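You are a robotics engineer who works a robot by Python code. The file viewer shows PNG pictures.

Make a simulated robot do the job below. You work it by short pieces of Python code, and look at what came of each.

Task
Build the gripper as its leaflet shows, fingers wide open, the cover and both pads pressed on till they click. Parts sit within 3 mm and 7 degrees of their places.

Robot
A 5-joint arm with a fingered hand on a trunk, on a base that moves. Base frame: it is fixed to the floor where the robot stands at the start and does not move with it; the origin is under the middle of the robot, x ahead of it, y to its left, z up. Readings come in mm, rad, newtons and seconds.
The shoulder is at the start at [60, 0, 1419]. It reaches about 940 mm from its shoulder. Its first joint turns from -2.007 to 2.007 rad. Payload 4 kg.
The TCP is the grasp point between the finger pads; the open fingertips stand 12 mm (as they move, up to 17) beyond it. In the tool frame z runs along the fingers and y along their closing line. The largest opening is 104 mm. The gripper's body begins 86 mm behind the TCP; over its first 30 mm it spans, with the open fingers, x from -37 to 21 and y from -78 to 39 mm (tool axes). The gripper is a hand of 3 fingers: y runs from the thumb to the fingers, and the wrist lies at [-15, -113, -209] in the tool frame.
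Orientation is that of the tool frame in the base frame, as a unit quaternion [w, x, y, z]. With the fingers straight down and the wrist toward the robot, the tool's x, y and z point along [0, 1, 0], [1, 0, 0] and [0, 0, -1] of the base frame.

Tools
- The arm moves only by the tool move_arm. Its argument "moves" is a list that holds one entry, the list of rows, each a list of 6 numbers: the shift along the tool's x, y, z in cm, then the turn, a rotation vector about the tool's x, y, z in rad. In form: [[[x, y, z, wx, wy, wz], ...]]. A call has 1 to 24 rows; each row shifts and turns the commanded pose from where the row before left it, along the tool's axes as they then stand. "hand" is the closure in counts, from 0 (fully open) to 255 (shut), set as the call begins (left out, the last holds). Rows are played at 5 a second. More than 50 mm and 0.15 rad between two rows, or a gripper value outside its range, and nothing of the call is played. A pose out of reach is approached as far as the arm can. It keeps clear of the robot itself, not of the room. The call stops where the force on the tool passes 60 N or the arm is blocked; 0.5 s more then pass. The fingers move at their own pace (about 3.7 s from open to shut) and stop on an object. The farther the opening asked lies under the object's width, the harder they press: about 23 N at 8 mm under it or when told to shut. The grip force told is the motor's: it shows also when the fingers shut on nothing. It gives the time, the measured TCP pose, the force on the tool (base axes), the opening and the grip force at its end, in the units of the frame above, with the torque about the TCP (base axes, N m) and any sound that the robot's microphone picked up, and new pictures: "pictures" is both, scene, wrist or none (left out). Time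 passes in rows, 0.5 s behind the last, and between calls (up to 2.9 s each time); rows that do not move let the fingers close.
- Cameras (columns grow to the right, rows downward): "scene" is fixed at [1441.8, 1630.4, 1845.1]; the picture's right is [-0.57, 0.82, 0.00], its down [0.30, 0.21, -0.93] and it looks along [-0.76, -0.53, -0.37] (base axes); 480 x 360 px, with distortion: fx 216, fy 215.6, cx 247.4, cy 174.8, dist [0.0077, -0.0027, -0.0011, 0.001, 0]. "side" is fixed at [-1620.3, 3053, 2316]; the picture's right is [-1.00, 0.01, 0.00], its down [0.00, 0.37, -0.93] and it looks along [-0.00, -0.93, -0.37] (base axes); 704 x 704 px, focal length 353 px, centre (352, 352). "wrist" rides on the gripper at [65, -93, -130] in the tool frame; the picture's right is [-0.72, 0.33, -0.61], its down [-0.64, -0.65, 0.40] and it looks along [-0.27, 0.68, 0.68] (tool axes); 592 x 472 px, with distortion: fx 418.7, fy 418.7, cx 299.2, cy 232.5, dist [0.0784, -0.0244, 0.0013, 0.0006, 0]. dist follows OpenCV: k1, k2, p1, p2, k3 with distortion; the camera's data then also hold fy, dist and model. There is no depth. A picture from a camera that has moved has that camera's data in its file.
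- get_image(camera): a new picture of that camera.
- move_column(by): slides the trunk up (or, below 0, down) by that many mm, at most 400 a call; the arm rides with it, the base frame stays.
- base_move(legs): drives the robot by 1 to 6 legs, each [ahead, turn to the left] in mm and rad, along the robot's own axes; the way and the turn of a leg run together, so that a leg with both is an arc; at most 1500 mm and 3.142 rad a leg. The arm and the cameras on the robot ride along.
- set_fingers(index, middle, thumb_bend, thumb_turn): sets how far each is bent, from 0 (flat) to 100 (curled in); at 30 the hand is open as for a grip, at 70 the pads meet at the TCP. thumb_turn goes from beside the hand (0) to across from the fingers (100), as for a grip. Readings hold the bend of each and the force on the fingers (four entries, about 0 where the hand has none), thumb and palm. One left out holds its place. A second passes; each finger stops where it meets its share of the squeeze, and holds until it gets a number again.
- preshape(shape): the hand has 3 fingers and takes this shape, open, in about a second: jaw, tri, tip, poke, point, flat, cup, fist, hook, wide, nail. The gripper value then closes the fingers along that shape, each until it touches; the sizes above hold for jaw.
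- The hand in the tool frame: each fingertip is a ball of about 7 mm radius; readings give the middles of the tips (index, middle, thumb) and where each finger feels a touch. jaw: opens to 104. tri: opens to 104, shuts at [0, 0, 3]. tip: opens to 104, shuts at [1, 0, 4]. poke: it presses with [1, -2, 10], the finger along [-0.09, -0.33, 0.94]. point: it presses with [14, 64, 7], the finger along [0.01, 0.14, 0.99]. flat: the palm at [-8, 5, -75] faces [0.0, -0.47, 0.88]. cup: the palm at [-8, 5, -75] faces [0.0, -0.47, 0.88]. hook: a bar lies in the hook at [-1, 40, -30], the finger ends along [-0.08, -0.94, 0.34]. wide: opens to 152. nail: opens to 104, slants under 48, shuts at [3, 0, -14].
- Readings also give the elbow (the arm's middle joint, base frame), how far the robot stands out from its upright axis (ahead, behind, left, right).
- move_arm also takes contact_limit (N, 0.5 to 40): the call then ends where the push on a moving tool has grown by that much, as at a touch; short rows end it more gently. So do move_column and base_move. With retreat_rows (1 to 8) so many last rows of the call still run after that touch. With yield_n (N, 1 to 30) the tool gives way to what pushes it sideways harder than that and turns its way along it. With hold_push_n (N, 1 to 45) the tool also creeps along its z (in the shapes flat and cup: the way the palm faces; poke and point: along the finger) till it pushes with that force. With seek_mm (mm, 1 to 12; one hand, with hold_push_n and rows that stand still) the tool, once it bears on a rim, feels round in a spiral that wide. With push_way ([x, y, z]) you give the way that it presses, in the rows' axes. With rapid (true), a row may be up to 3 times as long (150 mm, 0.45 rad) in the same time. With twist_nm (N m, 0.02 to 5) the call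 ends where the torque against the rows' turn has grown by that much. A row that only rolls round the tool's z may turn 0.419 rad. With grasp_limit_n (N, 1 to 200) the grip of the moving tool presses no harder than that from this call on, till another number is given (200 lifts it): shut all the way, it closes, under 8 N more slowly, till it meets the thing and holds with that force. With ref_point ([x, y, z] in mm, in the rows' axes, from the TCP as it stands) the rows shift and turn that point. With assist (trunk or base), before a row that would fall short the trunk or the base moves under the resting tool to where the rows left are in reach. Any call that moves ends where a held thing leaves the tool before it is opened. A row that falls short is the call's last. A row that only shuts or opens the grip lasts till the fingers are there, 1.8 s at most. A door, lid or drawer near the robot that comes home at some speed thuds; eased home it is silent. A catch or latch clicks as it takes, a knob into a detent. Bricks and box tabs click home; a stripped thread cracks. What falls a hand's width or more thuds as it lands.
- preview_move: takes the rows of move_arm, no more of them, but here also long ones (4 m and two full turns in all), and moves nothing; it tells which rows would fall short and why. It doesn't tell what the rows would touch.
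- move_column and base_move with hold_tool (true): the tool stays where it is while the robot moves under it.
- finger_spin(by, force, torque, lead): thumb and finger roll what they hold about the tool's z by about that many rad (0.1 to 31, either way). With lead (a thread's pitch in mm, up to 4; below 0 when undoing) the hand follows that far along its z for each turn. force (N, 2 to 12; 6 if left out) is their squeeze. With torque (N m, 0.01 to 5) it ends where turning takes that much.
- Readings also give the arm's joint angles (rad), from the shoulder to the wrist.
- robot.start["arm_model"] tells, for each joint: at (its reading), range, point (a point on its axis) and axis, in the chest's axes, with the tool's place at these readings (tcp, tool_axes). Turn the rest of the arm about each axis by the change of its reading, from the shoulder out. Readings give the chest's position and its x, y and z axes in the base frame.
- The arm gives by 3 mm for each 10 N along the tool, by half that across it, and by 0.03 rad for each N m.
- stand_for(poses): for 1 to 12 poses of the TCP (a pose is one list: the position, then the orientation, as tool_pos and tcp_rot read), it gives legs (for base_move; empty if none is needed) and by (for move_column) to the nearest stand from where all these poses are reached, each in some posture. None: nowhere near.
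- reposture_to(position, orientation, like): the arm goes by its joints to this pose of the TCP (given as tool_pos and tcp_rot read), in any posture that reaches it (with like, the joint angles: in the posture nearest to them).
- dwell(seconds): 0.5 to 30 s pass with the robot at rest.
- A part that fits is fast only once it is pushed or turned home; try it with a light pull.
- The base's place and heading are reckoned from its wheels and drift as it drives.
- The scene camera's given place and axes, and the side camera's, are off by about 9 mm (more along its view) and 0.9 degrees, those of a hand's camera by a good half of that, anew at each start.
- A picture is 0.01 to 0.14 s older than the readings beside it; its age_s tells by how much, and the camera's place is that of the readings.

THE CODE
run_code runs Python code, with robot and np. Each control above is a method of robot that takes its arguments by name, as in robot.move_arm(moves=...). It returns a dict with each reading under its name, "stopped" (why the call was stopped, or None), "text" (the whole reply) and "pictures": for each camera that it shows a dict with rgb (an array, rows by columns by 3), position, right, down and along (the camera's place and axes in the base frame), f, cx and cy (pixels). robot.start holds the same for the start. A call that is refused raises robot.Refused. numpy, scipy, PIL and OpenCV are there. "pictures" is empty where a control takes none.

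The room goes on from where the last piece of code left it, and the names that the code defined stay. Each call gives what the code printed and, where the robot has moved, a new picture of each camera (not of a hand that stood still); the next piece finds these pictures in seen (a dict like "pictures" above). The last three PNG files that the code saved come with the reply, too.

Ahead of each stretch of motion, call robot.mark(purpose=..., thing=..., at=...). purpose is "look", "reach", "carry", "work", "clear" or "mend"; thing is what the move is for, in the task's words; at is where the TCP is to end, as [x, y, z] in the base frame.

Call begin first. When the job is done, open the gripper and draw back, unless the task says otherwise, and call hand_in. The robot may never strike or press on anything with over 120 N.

Request:
begin()

```text
The code runs in /workdir/runs/start0.
t: 0.0
tool_pos: [310.9, -137.5, 956.2]
tcp_rot: [0.204, 0.857, 0.454, 0.136]
ft_force: [-0.7, 0.2, 0.4]
wrist_torque: [0.01, 0.01, 0.0]
grip_width: 103.7
grasp_force: 0.1
shape: jaw
bend: [30.0, 30.0, 30.0, 97.0]
finger forces: [0.0, 0.1, 0.1, 0.0, 0.0, 0.0]
fingertips: [[6.0, 58.6, 2.9], [-11.7, 59.3, 3.6], [0.2, -58.6, 1.7]]
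joint angles: [0.564, 1.686, 0.0, 2.327, 0.0, -2.011, 0.052]
elbow: [340.3, -175.5, 1342.6]
trunk travel left (down, up): [-932.0, 58.0]
robot x, y, heading: [0.3, -1.6, 0.004]
stands out: [425.0, 286.0, 326.0, 326.0]
chest position: [-0.7, 0.3, 1417.4]
chest axes: [[1.0, 0.0, 0.0], [0.0, 1.0, 0.0], [0.0, 0.0, 1.0]]
at 0 s; pictures: scene, wrist, side
```

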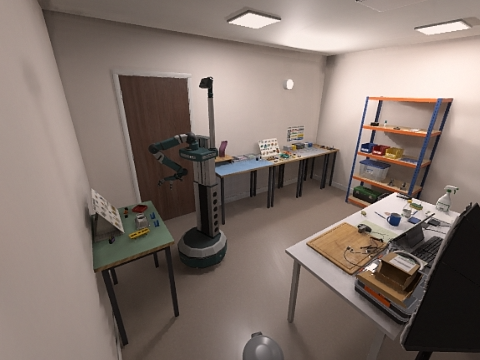

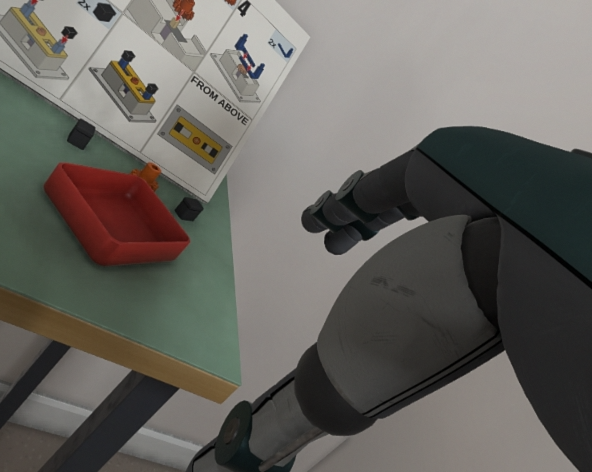

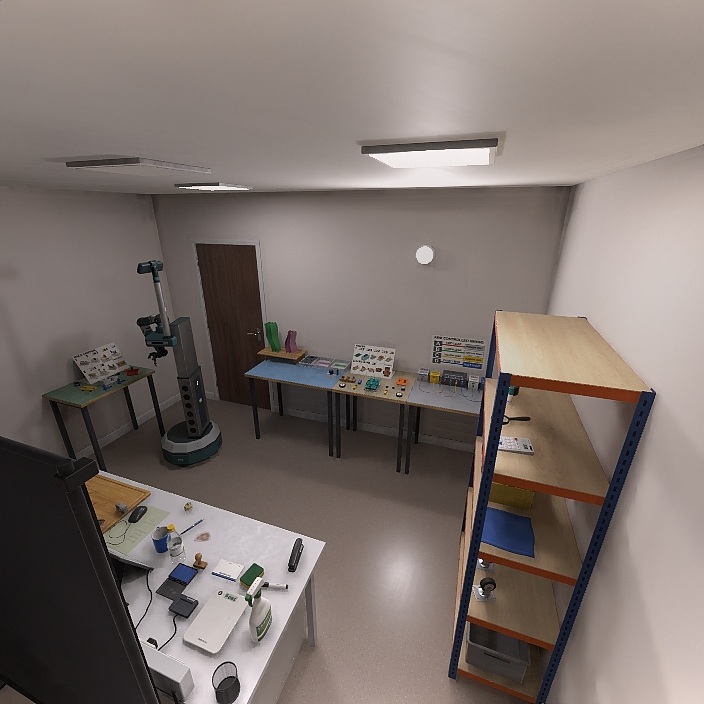

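```python
import numpy as np, cv2, json
from PIL import Image
s=robot.start
for k,v in s.items():
    if k not in('pictures','text'): print(k,v)
for c,p in s['pictures'].items():
    print(c,{k:(v if k!='rgb' else v.shape) for k,v in p.items()})
def crop(p,box,sc,name):
    im=Image.fromarray(p['rgb'] if isinstance(p,dict) else p).crop(box)
    im=im.resize((int(im.width*sc),int(im.height*sc)),Image.BICUBIC); im.save(name)
crop(s['pictures']['scene'],(80,170,200,290),8,'a.png')
crop(s['pictures']['side'],(35,320,185,430),7,'b.png')
crop(s['pictures']['wrist'],(0,0,330,280),3.5,'c.png')
```

```text
stopped None
t 0.0
tool_pos [310.9, -137.5, 956.2]
tcp_rot [0.204, 0.857, 0.454, 0.136]
ft_force [-0.7, 0.2, 0.4]
wrist_torque [0.01, 0.01, 0.0]
grip_width 103.7
grasp_force 0.1
shape jaw
bend [30.0, 30.0, 30.0, 97.0]
finger forces [0.0, 0.1, 0.1, 0.0, 0.0, 0.0]
fingertips [[6.0, 58.6, 2.9], [-11.7, 59.3, 3.6], [0.2, -58.6, 1.7]]
joint angles [0.564, 1.686, 0.0, 2.327, 0.0, -2.011, 0.052]
elbow [340.3, -175.5, 1342.6]
trunk travel left (down, up) [-932.0, 58.0]
robot x, y, heading [0.3, -1.6, 0.004]
stands out [425.0, 286.0, 326.0, 326.0]
chest position [-0.7, 0.3, 1417.4]
chest axes [[1.0, 0.0, 0.0], [0.0, 1.0, 0.0], [0.0, 0.0, 1.0]]
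arm_model {'at': [0.56444, 1.68669, 0.0, 2.326, 0.0, -2.0101, 0.05219], 'range': [[-1.95477, 1.95477], [-0.31416, 2.70526], [0.0, 0.0], [0.03491, 2.56563], [0.0, 0.0], [-2.00713, 2.00713], [-3.00197, 3.00197]], 'point': [[60.0, 0.0, -99.9], [60.0, 0.0, 0.1], [145.4, -54.1, -11.7], [341.1, -178.0, -76.3], [288.1, -144.5, -178.0], [132.2, -45.8, -333.3], [186.0, -79.8, -362.6]], 'axis': [[0.0, 0.0, -1.0], [0.535, 0.8449, 0.0], [0.0, 0.0, 0.0], [0.535, 0.8449, 0.0], [0.0, 0.0, 0.0], [0.535, 0.8449, 0.0], [0.7673, -0.4858, -0.4186]], 'slides': [False, False, False, False, False, False, False], 'tcp': [309.7, -138.1, -463.1], 'tool_axes': [[0.5527, 0.832, 0.0474], [0.7215, -0.5062, 0.4724], [0.4171, -0.2269, -0.8801]]}
scene {'position': array([1441.8, 1630.4, 1845.1]), 'right': array([-0.5739,  0.819 ,  0.    ]), 'down': array([ 0.3045,  0.2134, -0.9283]), 'along': array([-0.7602, -0.5327, -0.3718]), 'f': 216.0, 'cx': 247.4, 'cy': 174.8, 'fy': 215.6, 'dist': array([ 0.0077, -0.0027, -0.0011,  0.001 ,  0.    ]), 'model': 'radial', 'age_s': 0.075, 'rgb': (360, 480, 3)}
wrist {'position': array([ 223.9,   -6.3, 1028.1]), 'right': array([-0.4178, -0.6247,  0.6597]), 'down': array([-0.6558, -0.2952, -0.6949]), 'along': array([ 0.6288, -0.7229, -0.2864]), 'f': 418.7, 'cx': 299.2, 'cy': 232.5, 'fy': 418.7, 'dist': array([ 0.0784, -0.0244,  0.0013,  0.0006,  0.    ]), 'model': 'radial', 'age_s': 0.02, 'rgb': (472, 592, 3)}
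side {'position': array([-1620.3,  3053. ,  2316. ]), 'right': array([-1.    ,  0.0053,  0.    ]), 'down': array([ 0.002 ,  0.3713, -0.9285]), 'along': array([-0.0049, -0.9285, -0.3713]), 'f': 353.0, 'cx': 352.0, 'cy': 352.0, 'age_s': 0.085, 'rgb': (704, 704, 3)}
at 0 s; pictures: a.png, b.png, c.png
```

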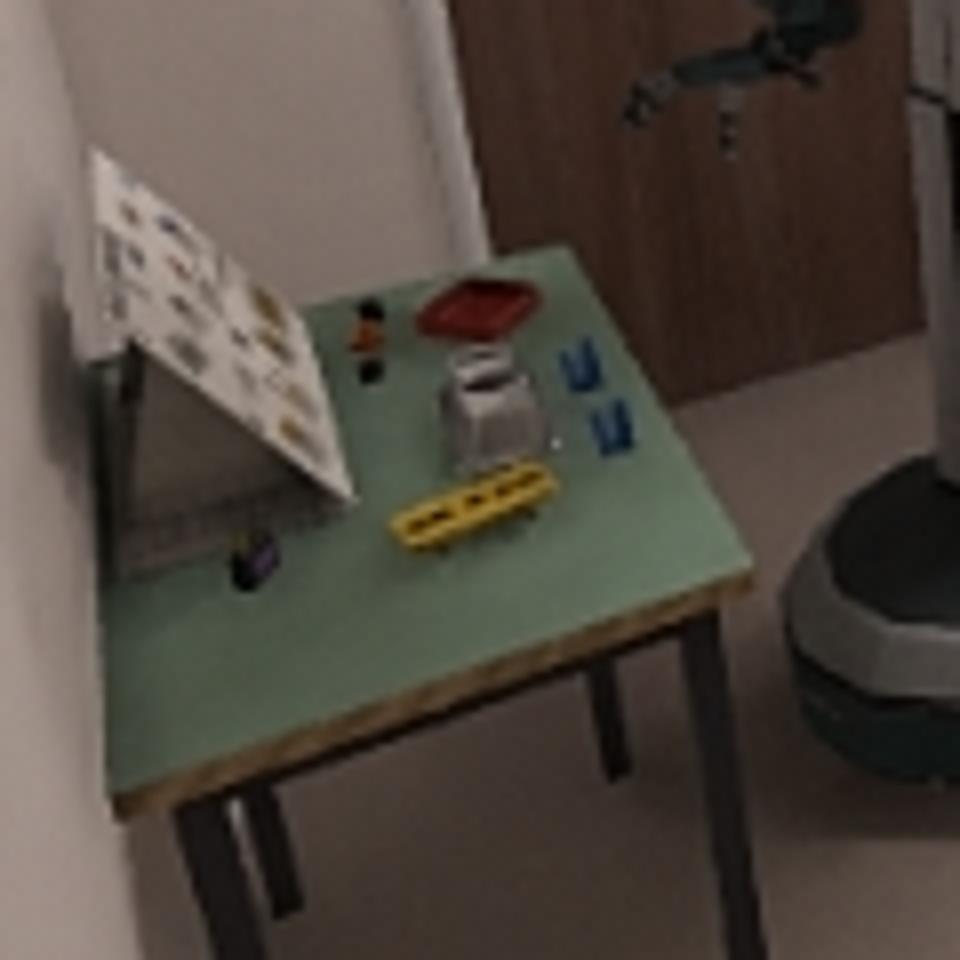

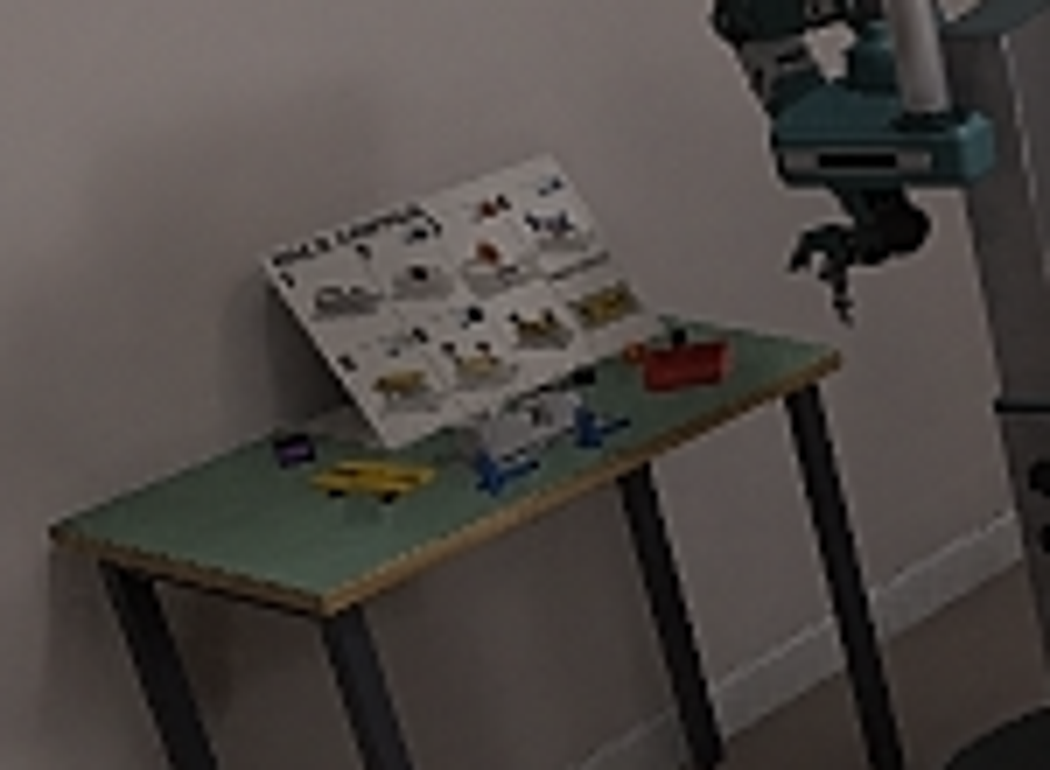

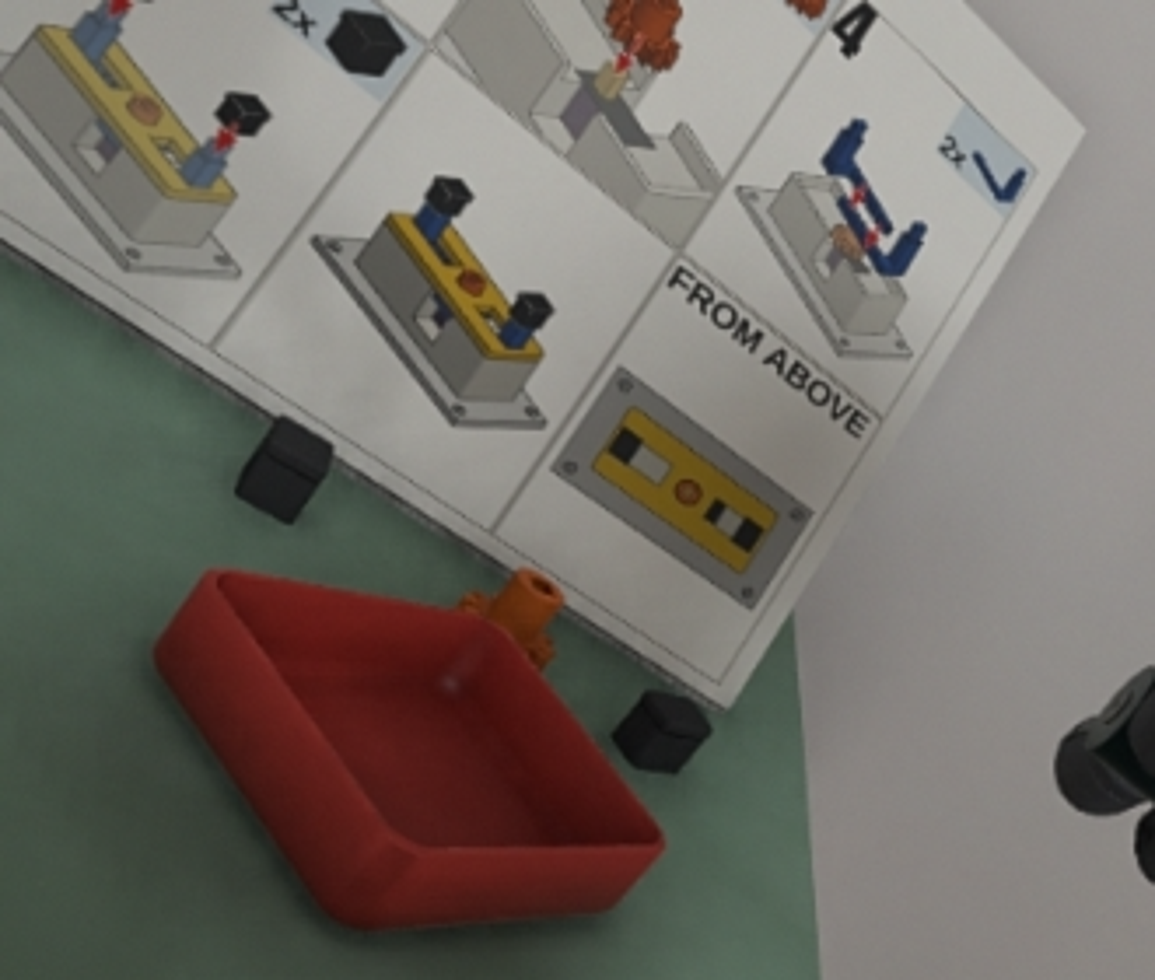

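```python
from scipy.spatial.transform import Rotation as Rot
from scipy.optimize import least_squares
np.set_printoptions(precision=3,suppress=True,linewidth=160)
def K(p): return np.array([[p['f'],0,p['cx']],[0,p.get('fy',p['f']),p['cy']],[0,0,1.]])
def D(p): return np.array(p.get('dist',np.zeros(5)),float)
def CR(p): return np.array([p['right'],p['down'],p['along']],float)
def ray(p,uv):
    n=cv2.undistortPoints(np.array([[uv]],float),K(p),D(p))[0,0]
    d=CR(p).T@np.array([n[0],n[1],1]); return np.array(p['position'],float),d/np.linalg.norm(d)
def proj(p,X):
    X=np.atleast_2d(np.array(X,float)); c=(X-p['position'])@CR(p).T
    x=c[:,0]/c[:,2];y=c[:,1]/c[:,2];k1,k2,p1,p2,k3=D(p);r=x*x+y*y
    g=1+k1*r+k2*r*r
    xd=x*g+2*p1*x*y+p2*(r+2*x*x); yd=y*g+p1*(r+2*y*y)+2*p2*x*y
    return np.c_[p['f']*xd+p['cx'],p.get('fy',p['f'])*yd+p['cy']]
def onz(p,uv,z):
    o,d=ray(p,uv); return o+d*(z-o[2])/d[2]
def tri(obs):
    A=np.zeros((3,3));b=np.zeros(3);rs=[]
    for p,uv in obs:
        o,d=ray(p,uv);M=np.eye(3)-np.outer(d,d);A+=M;b+=M@o;rs.append((o,M))
    X=np.linalg.solve(A,b); return X,[round(float(np.linalg.norm(M@(X-o))),1) for o,M in rs]
S0=s['pictures']['scene'];D0=s['pictures']['side'];W0=s['pictures']['wrist']
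sc=lambda u,v:(S0,(80+u/8-.5,170+v/8-.5)); sd=lambda u,v:(D0,(35+u/7-.5,320+v/7-.5)); wr=lambda u,v:(W0,(u/3.5-.5,v/3.5-.5))
print('corner near right',tri([sc(566,245),sd(840,350),(W0,(240,385))]))
print('corner near left',tri([sc(755,565),sd(325,598)]))
print('corner far left',tri([sc(112,795),sd(50,527)]))
print('pad1',tri([sc(372,371),sd(583,377),wr(285,470)]))
print('pad2',tri([sc(370,310),sd(679,335),wr(662,732)]))
print('pinion',tri([sc(369,335),sd(634,352),wr(515,620)]))
print('motor',tri([sc(255,565),sd(294,449)]))
print('cover',tri([sc(474,502),sd(375,476)]))
print('housing',tri([sc(492,410),sd(525,420)]))
print('rackA',tri([sc(612,430),sd(495,470)]))
print('rackB',tri([sc(580,372),sd(592,430)]))
print('tray',tri([sc(480,305),sd(686,360),wr(410,740)]))
print('leaf bl',tri([sc(355,500),sd(388,447)]))
print('leaf tl',tri([sc(130,338),sd(262,260)]))
print('leaf tr',tri([sc(93,148),sd(550,153),wr(1085,130)]))
```

```text
corner near right (array([ 411.055, -302.13 ,  781.134]), [2.8, 6.4, 8.0])
corner near left (array([673.87 , 416.663, 782.285]), [1.0, 1.0])
corner far left (array([1145.102,  242.727,  787.855]), [2.5, 2.5])
pad1 (array([ 719.53 , -176.095,  799.405]), [4.0, 1.6, 3.2])
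pad2 (array([ 654.418, -308.103,  801.075]), [2.4, 3.6, 6.0])
pinion (array([ 685.65 , -250.539,  802.353]), [2.8, 2.4, 4.4])
motor (array([954.634,  67.727, 807.247]), [0.0, 0.0])
cover (array([789.999, 148.238, 809.526]), [1.3, 1.3])
housing (array([687.922,   1.099, 810.058]), [6.3, 6.3])
rackA (array([638.522, 141.417, 809.261]), [3.3, 3.3])
rackB (array([591.167,  10.588, 804.525]), [1.6, 1.6])
tray (array([ 580.304, -196.062,  810.002]), [4.3, 5.2, 8.8])
leaf bl (array([849.685,  39.202, 799.277]), [3.4, 3.4])
leaf tl (array([ 977.469,    0.455, 1045.47 ]), [8.1, 8.1])
leaf tr (array([ 842.713, -407.932, 1058.989]), [0.7, 2.8, 3.5])
at 0 s; pictures: none, as the robot has not moved
```

```python
AM=s['arm_model']; JI=[0,1,3,5,6]
Q0=np.array(AM['at'])[JI]; PT=np.array(AM['point'])[JI]; AX=np.array(AM['axis'])[JI]; AX/=np.linalg.norm(AX,axis=1)[:,None]
RG=np.array(AM['range'])[JI]
R00=Rot.from_matrix(np.array(AM['tool_axes']).T).as_matrix(); P00=np.array(AM['tcp'])
def fk(q,full=False):
    R=np.eye(3);t=np.zeros(3);pts=[]
    for i in range(5):
        pts.append(R@PT[i]+t)
        Ri=Rot.from_rotvec(AX[i]*(q[i]-Q0[i])).as_matrix()
        t=t+R@(PT[i]-Ri@PT[i]);R=R@Ri
    if full: return R@P00+t,R@R00,pts
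    return R@P00+t,R@R00
def qR(q): return Rot.from_quat([q[1],q[2],q[3],q[0]]).as_matrix()
def Rq(R):
    x,y,z,w=Rot.from_matrix(R).as_quat(); return [w,x,y,z]
ROLL=R00.T@AX[4]; WR=R00.T@(PT[3]-P00)
print('roll axis in tool',ROLL,'wrist in tool',WR, 'roll pt',R00.T@(PT[4]-P00))
Rt=qR(s['tcp_rot']);pt=np.array(s['tool_pos'])
CAMP=Rt.T@(W0['position']-pt); CAMR=CR(W0)@Rt
print(CAMP,CAMR)
q=np.array(s['joint angles'])[JI];p,R=fk(q);print(p+s['chest position'],Rot.from_matrix(R.T@Rt).as_rotvec())
print([m for m in dir(robot) if not m.startswith('_')])
def Rdown(yaw):
    c,s_=np.cos(yaw),np.sin(yaw)
    return np.array([[-s_,c,0],[c,s_,0],[0,0,-1.]]).T
def camat(p,R):
    C=CAMR@R.T
    return dict(position=p+R@CAMP,right=C[0],down=C[1],along=C[2],f=418.7,fy=418.7,cx=299.2,cy=232.5,dist=W0['dist'])
print(proj(W0,[pt]), proj(W0,pt+np.array(s['fingertips'])@Rt.T))
```

```text
roll axis in tool [0.    0.602 0.799] wrist in tool [ -15.155 -113.469 -209.209] roll pt [ -15.097  -71.283 -153.27 ]
[  64.796  -95.073 -129.286] [[-0.719  0.326 -0.614]
 [-0.641 -0.653  0.404]
 [-0.269  0.684  0.678]]
[ 309.098 -137.721  954.721] [ 0.     0.001 -0.001]
['Refused', 'start']
[[294.715 310.625]] [[321.409 213.99 ]
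 [345.117 236.106]
 [227.117 462.911]]
at 0 s; pictures: none, as the robot has not moved
```

```python
HM=np.array([[300,215],[330,190],[410,150],[440,126],[592,155],[592,472],[185,472],[225,410],[300,365],[345,280],[400,230],[340,256]],np.int32)
LEAF=np.array([[850,39,790],[977,0,1045],[843,-408,1059],[712,-365,790.]])
OBJ=dict(pad1=[719,-176,800],pad2=[654,-308,800],pin=[686,-250,800],motor=[955,68,807],cover=[790,148,810],hous=[688,1,810],rA=[638,141,805],rB=[591,11,805])
def synth(p,R):
    c=camat(np.array(p,float),R);im=np.full((472,592,3),230,np.uint8)
    cv2.polylines(im,[proj(c,LEAF).astype(np.int32)],True,(0,0,0),2)
    cv2.fillPoly(im,[HM],(150,150,150))
    for k,v in OBJ.items():
        u=proj(c,v)[0].astype(int);cv2.circle(im,tuple(int(a) for a in u),5,(255,0,0),-1);cv2.putText(im,k,tuple(int(a) for a in u),0,.6,(0,0,255),1)
    cv2.putText(im,str(np.round(p)),(5,465),0,.6,(0,90,0),2)
    return im
def yaw_for(p,sh=(60,0),Rg=np.eye(3)):
    d=np.array(p[:2])-sh; return np.arctan2(d[1],d[0])-np.arcsin(15.1/np.linalg.norm(d))
ims=[]
for p in [(560,0,1100),(600,0,1050),(620,-40,1080),(560,60,1000),(650,40,1080),(520,-20,1000)]:
    ims.append(synth(p,Rdown(yaw_for(p))))
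Image.fromarray(np.vstack([np.hstack(ims[:3]),np.hstack(ims[3:])])).save('a.png')
```

```text
at 0 s; pictures: a.png
```

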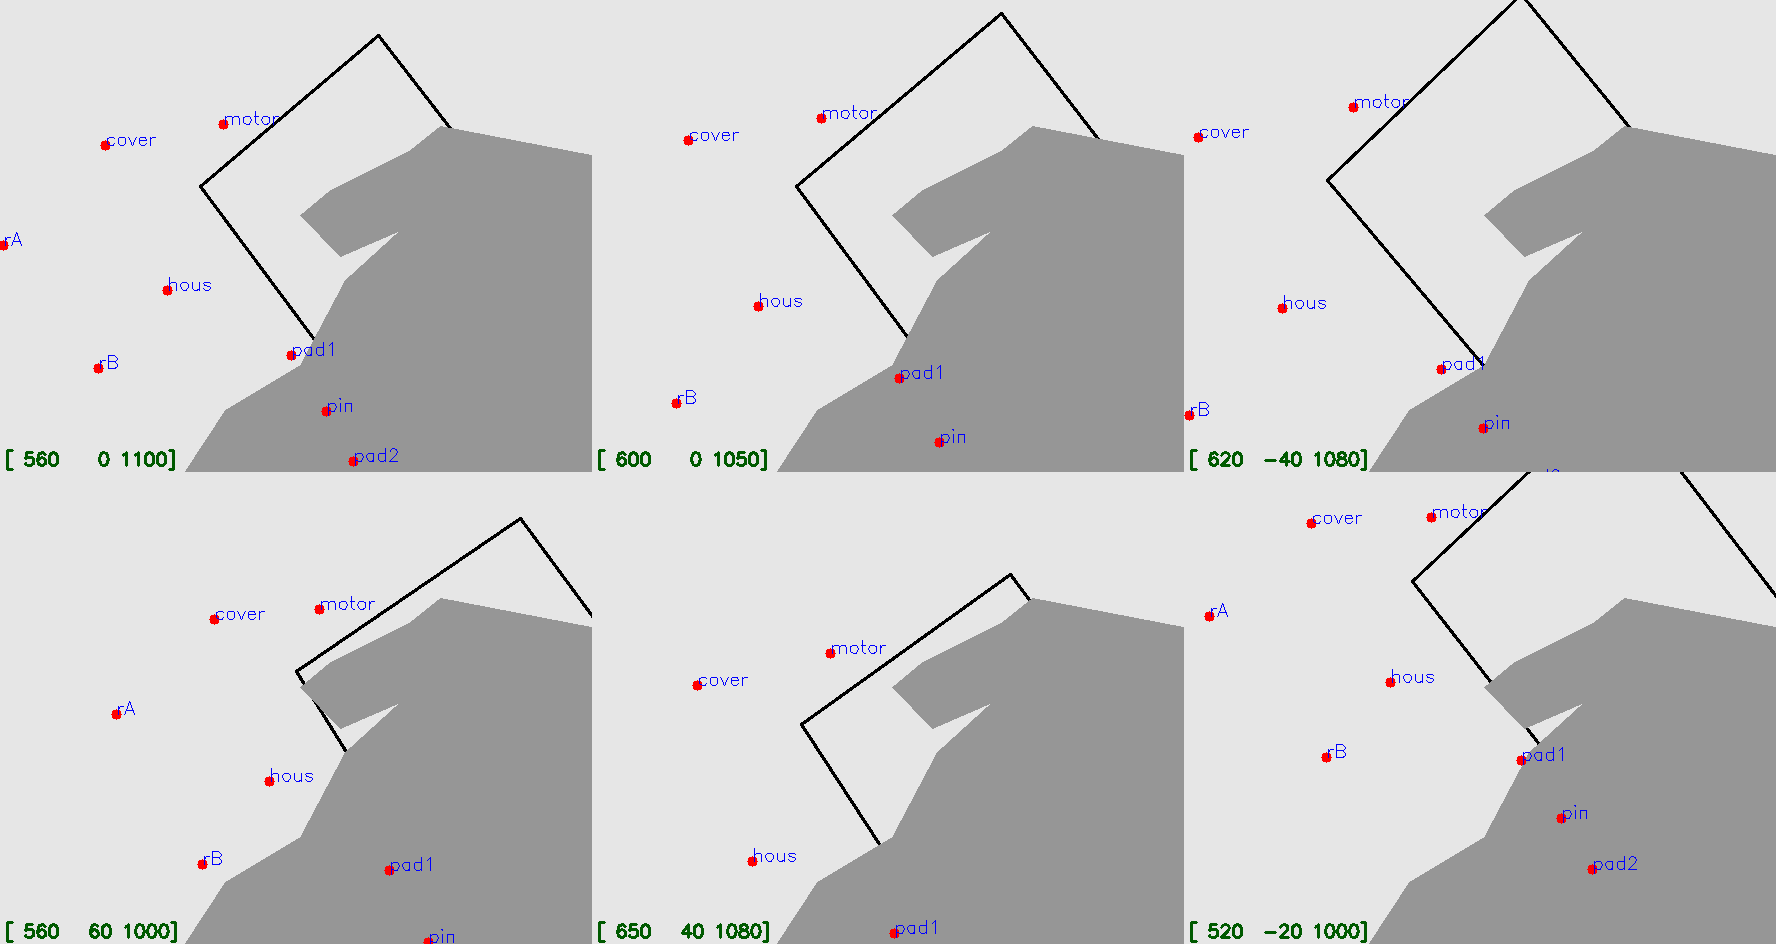

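```python
ims=[]
for p in [(560,-200,1020),(600,-200,1000),(620,-160,1000),(520,-200,980),(640,-200,1020),(600,-120,960)]:
    ims.append(synth(p,Rdown(yaw_for(p))))
Image.fromarray(np.vstack([np.hstack(ims[:3]),np.hstack(ims[3:])])).save('a.png')
```

```text
at 0 s; pictures: a.png
```

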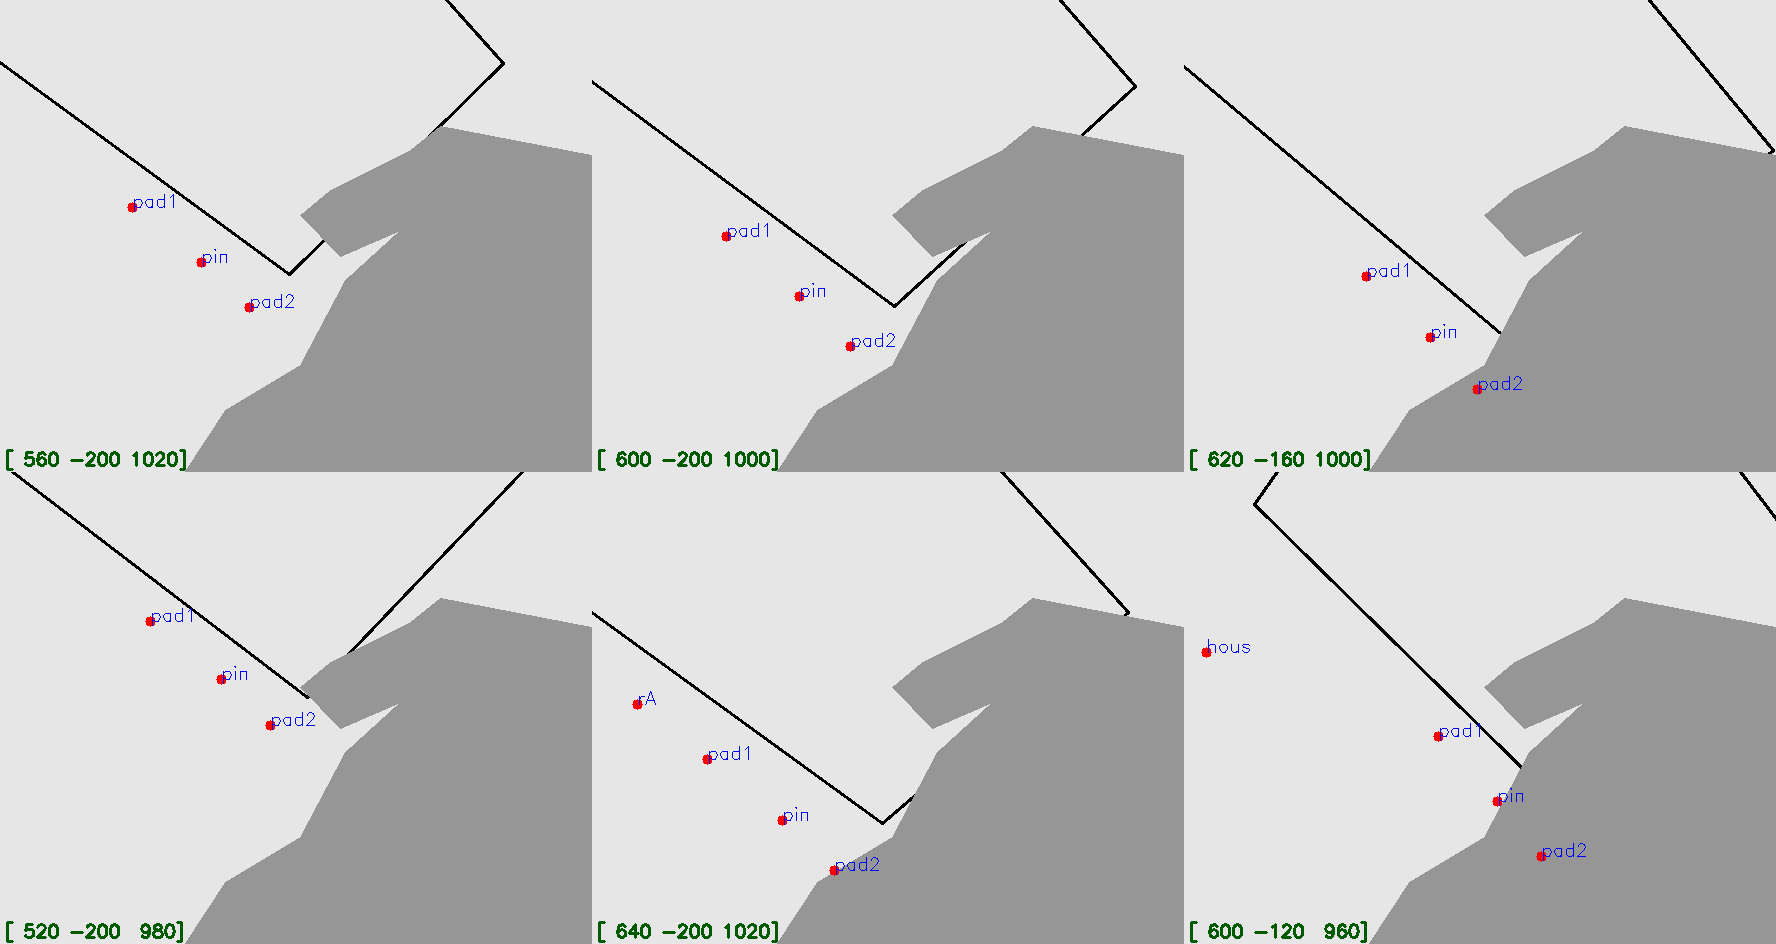

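```python
ST=dict(s); LOG=[]; PICS={'W0':dict(W0,tp=pt,tR=Rt)}
def upd(r,show=True):
    global ST
    ST=dict(ST,**{k:v for k,v in r.items()}); LOG.append({k:v for k,v in r.items() if k!='pictures'})
    if show: print(r['text'])
    return r
def cur(): return np.array(ST['tool_pos'],float),qR(ST['tcp_rot'])
def shoulder(): return np.array(ST['chest position'])+60*np.array(ST['chest axes'][0])
RREF=Rdown(0)
def Rz(a): return Rot.from_rotvec([0,0,a]).as_matrix()
def Ry(a): return Rot.from_rotvec([0,a,0]).as_matrix()
def Rloc(pitch,roll): return Ry(pitch)@RREF@Rot.from_rotvec(ROLL*roll).as_matrix()
def pose(p,pitch=0,roll=0,sh=None):
    sh=shoulder() if sh is None else sh
    L=Rloc(pitch,roll);d=np.array(p[:2])-sh[:2]
    yaw=np.arctan2(d[1],d[0])+np.arcsin((L@WR)[1]/np.linalg.norm(d))
    return Rz(yaw)@L
def ypr(R):
    a=R@ROLL; yaw=np.arctan2(a[1],a[0]); a0=RREF@ROLL
    pitch=np.arctan2(-a[2],np.hypot(a[0],a[1]))-np.arctan2(-a0[2],a0[0])
    M=(Rz(yaw)@Ry(pitch)@RREF).T@R
    return yaw,pitch,Rot.from_matrix(M).as_rotvec()@ROLL
def torows(poses,start=None):
    p,R=cur() if start is None else start; rows=[]
    for p2,R2 in poses:
        rows.append([float(x) for x in np.r_[R.T@(np.array(p2)-p)/10,Rot.from_matrix(R.T@R2).as_rotvec()]]);p,R=np.array(p2,float),R2
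    return rows
def path(wps,step=35,astep=0.1):
    p,R=cur();_,pi,ro=ypr(R);a=np.r_[p,pi,ro];out=[]
    for w in wps:
        w=np.array(w,float); st=w[5] if len(w)>5 else step
        b=np.r_[w[:3],a[3:]] if len(w)==3 else w[:5]
        ang=np.linalg.norm(Rot.from_matrix(pose(a[:3],*a[3:]).T@pose(b[:3],*b[3:])).as_rotvec())
        n=int(max(1,np.ceil(np.linalg.norm(b[:3]-a[:3])/st),np.ceil(ang/astep)))
        for i in range(1,n+1):
            c=a+(b-a)*i/n;out.append((c[:3],pose(c[:3],*c[3:])))
        a=b
    return out
def brief(r):
    p,R=cur()
    print('t',r.get('t'),'pos',p,'ypr',np.degrees(ypr(R)),'F',r.get('ft_force'),'T',r.get('wrist_torque'),'w',r.get('grip_width'),'g',r.get('grasp_force'),'stop',r.get('stopped'))
def go(wps,step=35,astep=0.1,extra=0,show=True,**kw):
    rows=torows(path(wps,step,astep))+[[0]*6]*extra
    assert len(rows)<=24,len(rows)
    r=upd(robot.move_arm(moves=[rows],**kw),show); brief(r); return r
def snap(name,cam='wrist',n=1):
    ps=[robot.get_image(camera=cam)['pictures'][cam] for i in range(n)]
    P=dict(ps[-1]); P['rgb']=np.mean([x['rgb'] for x in ps],0).round().astype(np.uint8)
    P['tp'],P['tR']=cur(); PICS[name]=P; return P
robot.mark(purpose='look',thing='leaflet',at=[590,-120,1030])
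go([(590,-120,1030,0,0)])
P=snap('L1',n=4); crop(P,(0,0,592,472),2.5,'a.png')
```

```text
t: 2.3
tool_pos: [588.5, -123.5, 1029.4]
tcp_rot: [-0.001, 0.791, 0.612, -0.002]
ft_force: [0.5, 0.1, 0.3]
wrist_torque: [0.03, 0.01, -0.01]
grip_width: 104.0
grasp_force: 0.1
shape: jaw
bend: [30.0, 30.0, 30.0, 97.0]
finger forces: [0.0, 0.0, 0.0, 0.0, 0.0, 0.1]
fingertips: [[6.0, 58.6, 2.9], [-11.7, 59.3, 3.6], [0.2, -58.6, 1.7]]
joint angles: [0.257, 0.991, 0.0, 1.899, 0.0, -0.387, -0.002]
elbow: [355.3, -78.5, 1570.0]
joints allow a turn about the tool's z of: [0.0, 0.0]
trunk travel left (down, up): [-932.0, 58.0]
robot x, y, heading: [0.3, -1.6, 0.004]
stands out: [661.0, 286.0, 326.0, 326.0]
chest position: [-0.5, 0.3, 1417.4]
chest axes: [[1.0, 0.0, -0.0001], [0.0, 1.0, 0.0], [0.0001, 0.0, 1.0]]
t 2.3 pos [ 588.5 -123.5 1029.4] ypr [-14.686   0.231  -0.182] F [0.5, 0.1, 0.3] T [0.03, 0.01, -0.01] w 104.0 g 0.1 stop None
at 2 s; pictures: scene, wrist, side, a.png
```

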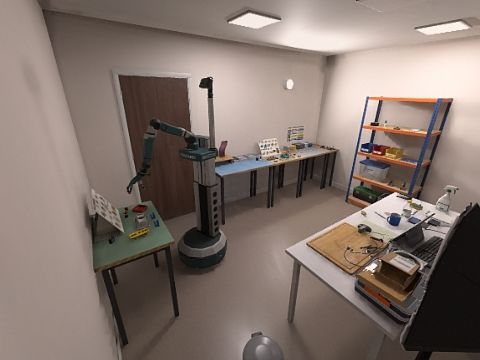

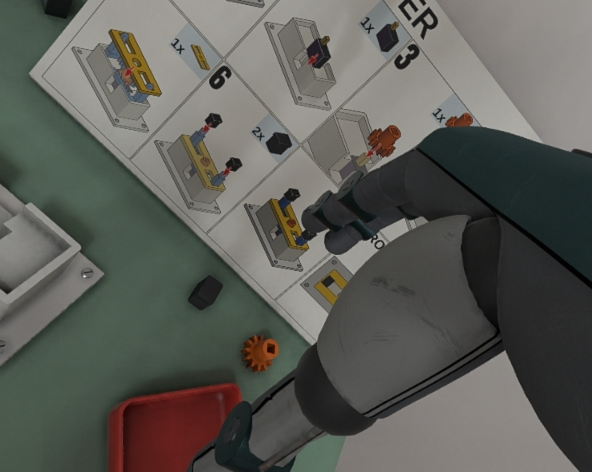

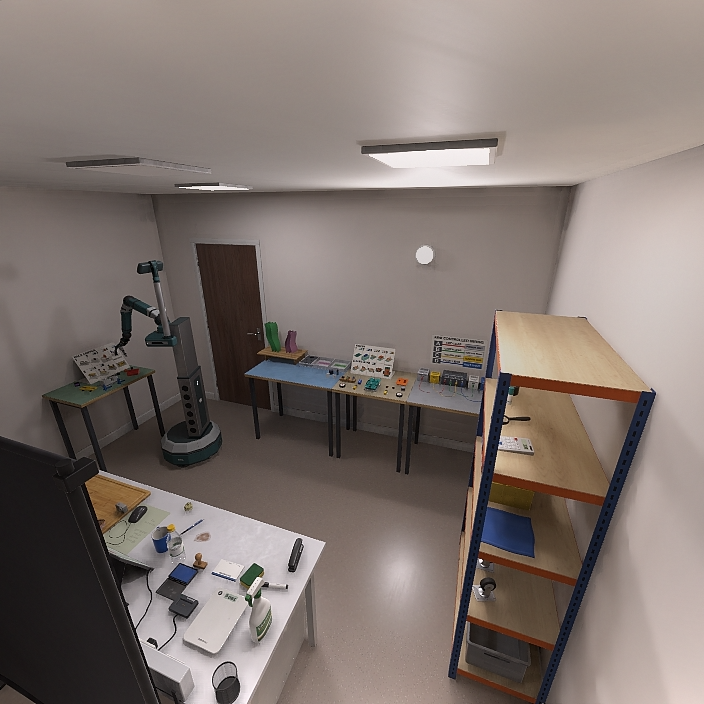

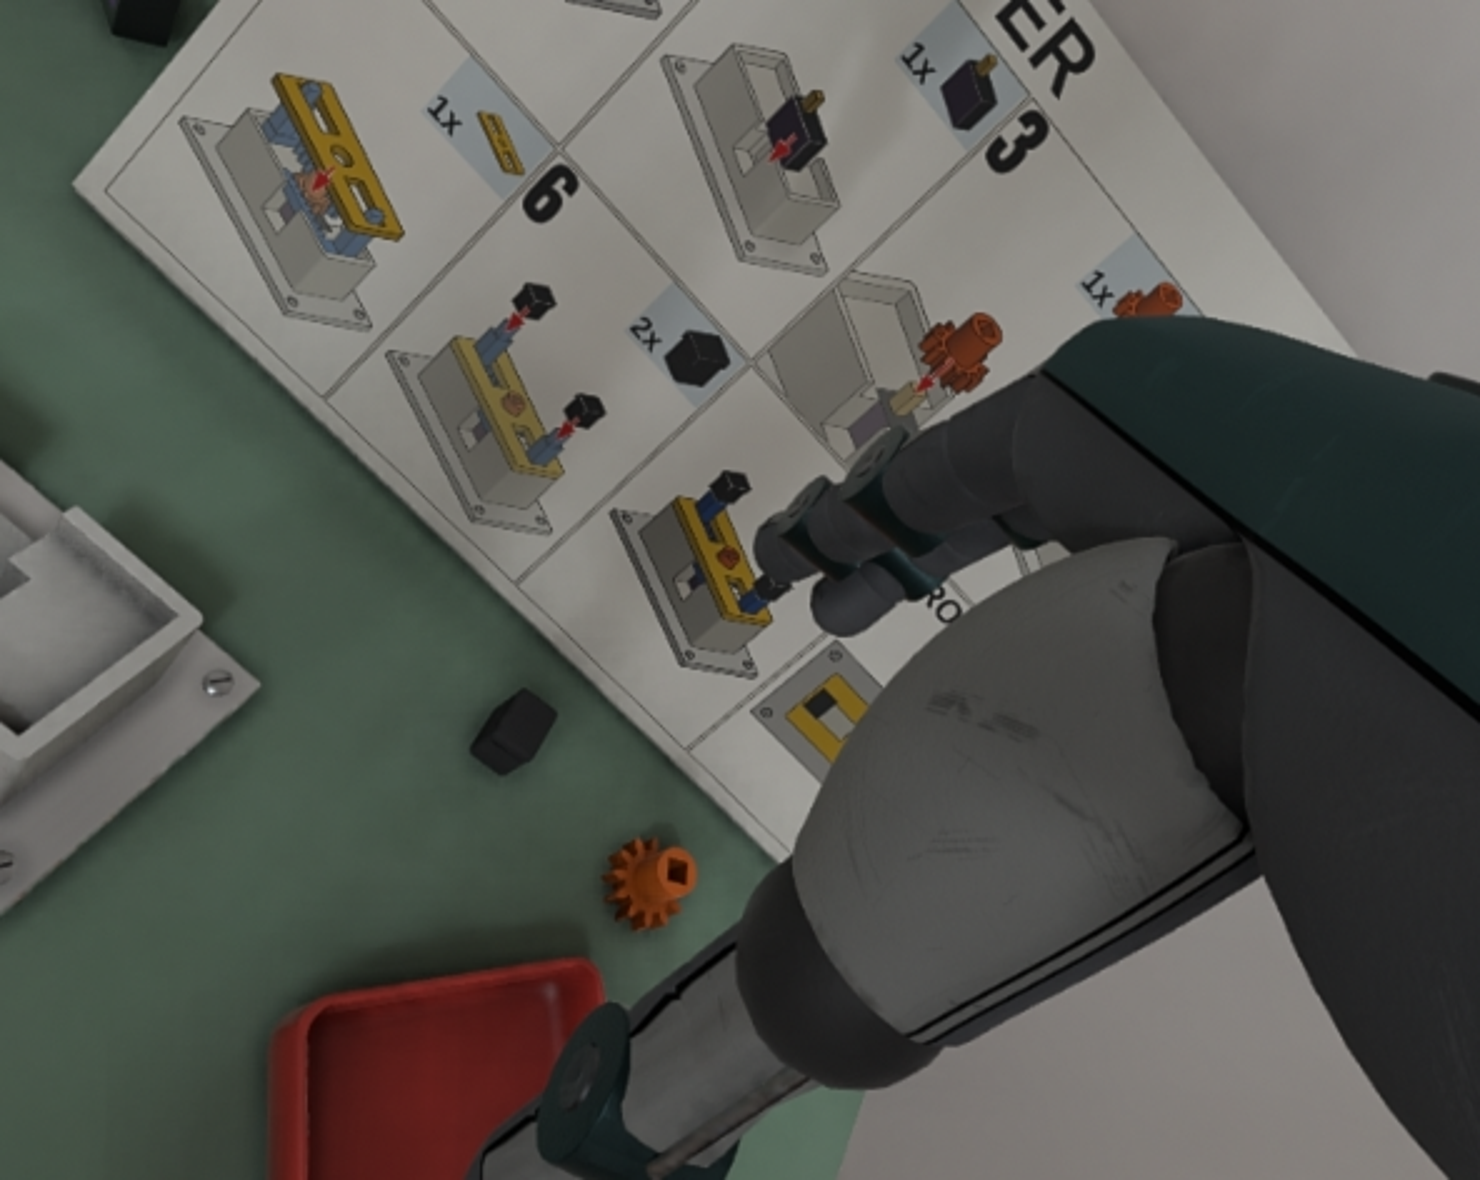

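```python
L1=PICS['L1']
l1=lambda u,v:(L1,(u/2.5-.3,v/2.5-.3))
A=tri([l1(517,581),wr(212,348)]);B=tri([l1(687,748),wr(493,533)]);C=tri([l1(753,364),wr(430,45)])
print(A,B,C)
print('pinion top',tri([l1(677,872),wr(540,588)]))
ex=B[0]-A[0];ex/=np.linalg.norm(ex);ey=A[0]-C[0];ey-=ex*(ex@ey);ey/=np.linalg.norm(ey);print(ex,ey)
def rect(P,o,ex,ey,xr,yr,res):
    xs=np.arange(xr[0],xr[1],1/res);ys=np.arange(yr[0],yr[1],1/res)
    X,Y=np.meshgrid(xs,ys);pts=np.array(o)+X.reshape(-1,1)*ex+Y.reshape(-1,1)*ey
    uv=proj(P,pts).astype(np.float32)
    c=(pts-P['position'])@CR(P).T; uv[(c[:,2]<1)|(np.hypot(c[:,0],c[:,1])>1.2*c[:,2])]=-10
    return cv2.remap(P['rgb'],uv[:,0].reshape(X.shape),uv[:,1].reshape(X.shape),cv2.INTER_CUBIC)
Image.fromarray(rect(L1,A[0],ex,ey,(-220,130),(-260,20),5)).save('a.png')
Image.fromarray(rect(W0,A[0],ex,ey,(-10,220),(-250,20),6)).save('b.png')
LA,Lex,Ley=A[0],ex,ey
```

```text
(array([ 755.603, -147.376,  809.864]), [0.3, 0.3]) (array([ 719.986, -241.714,  809.444]), [0.2, 0.2]) (array([ 815.791, -170.629,  923.124]), [0.4, 0.4])
pinion top (array([ 660.632, -238.025,  825.031]), [0.4, 0.4])
[-0.353 -0.936 -0.004] [-0.462  0.178 -0.869]
at 2 s; pictures: a.png, b.png
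```

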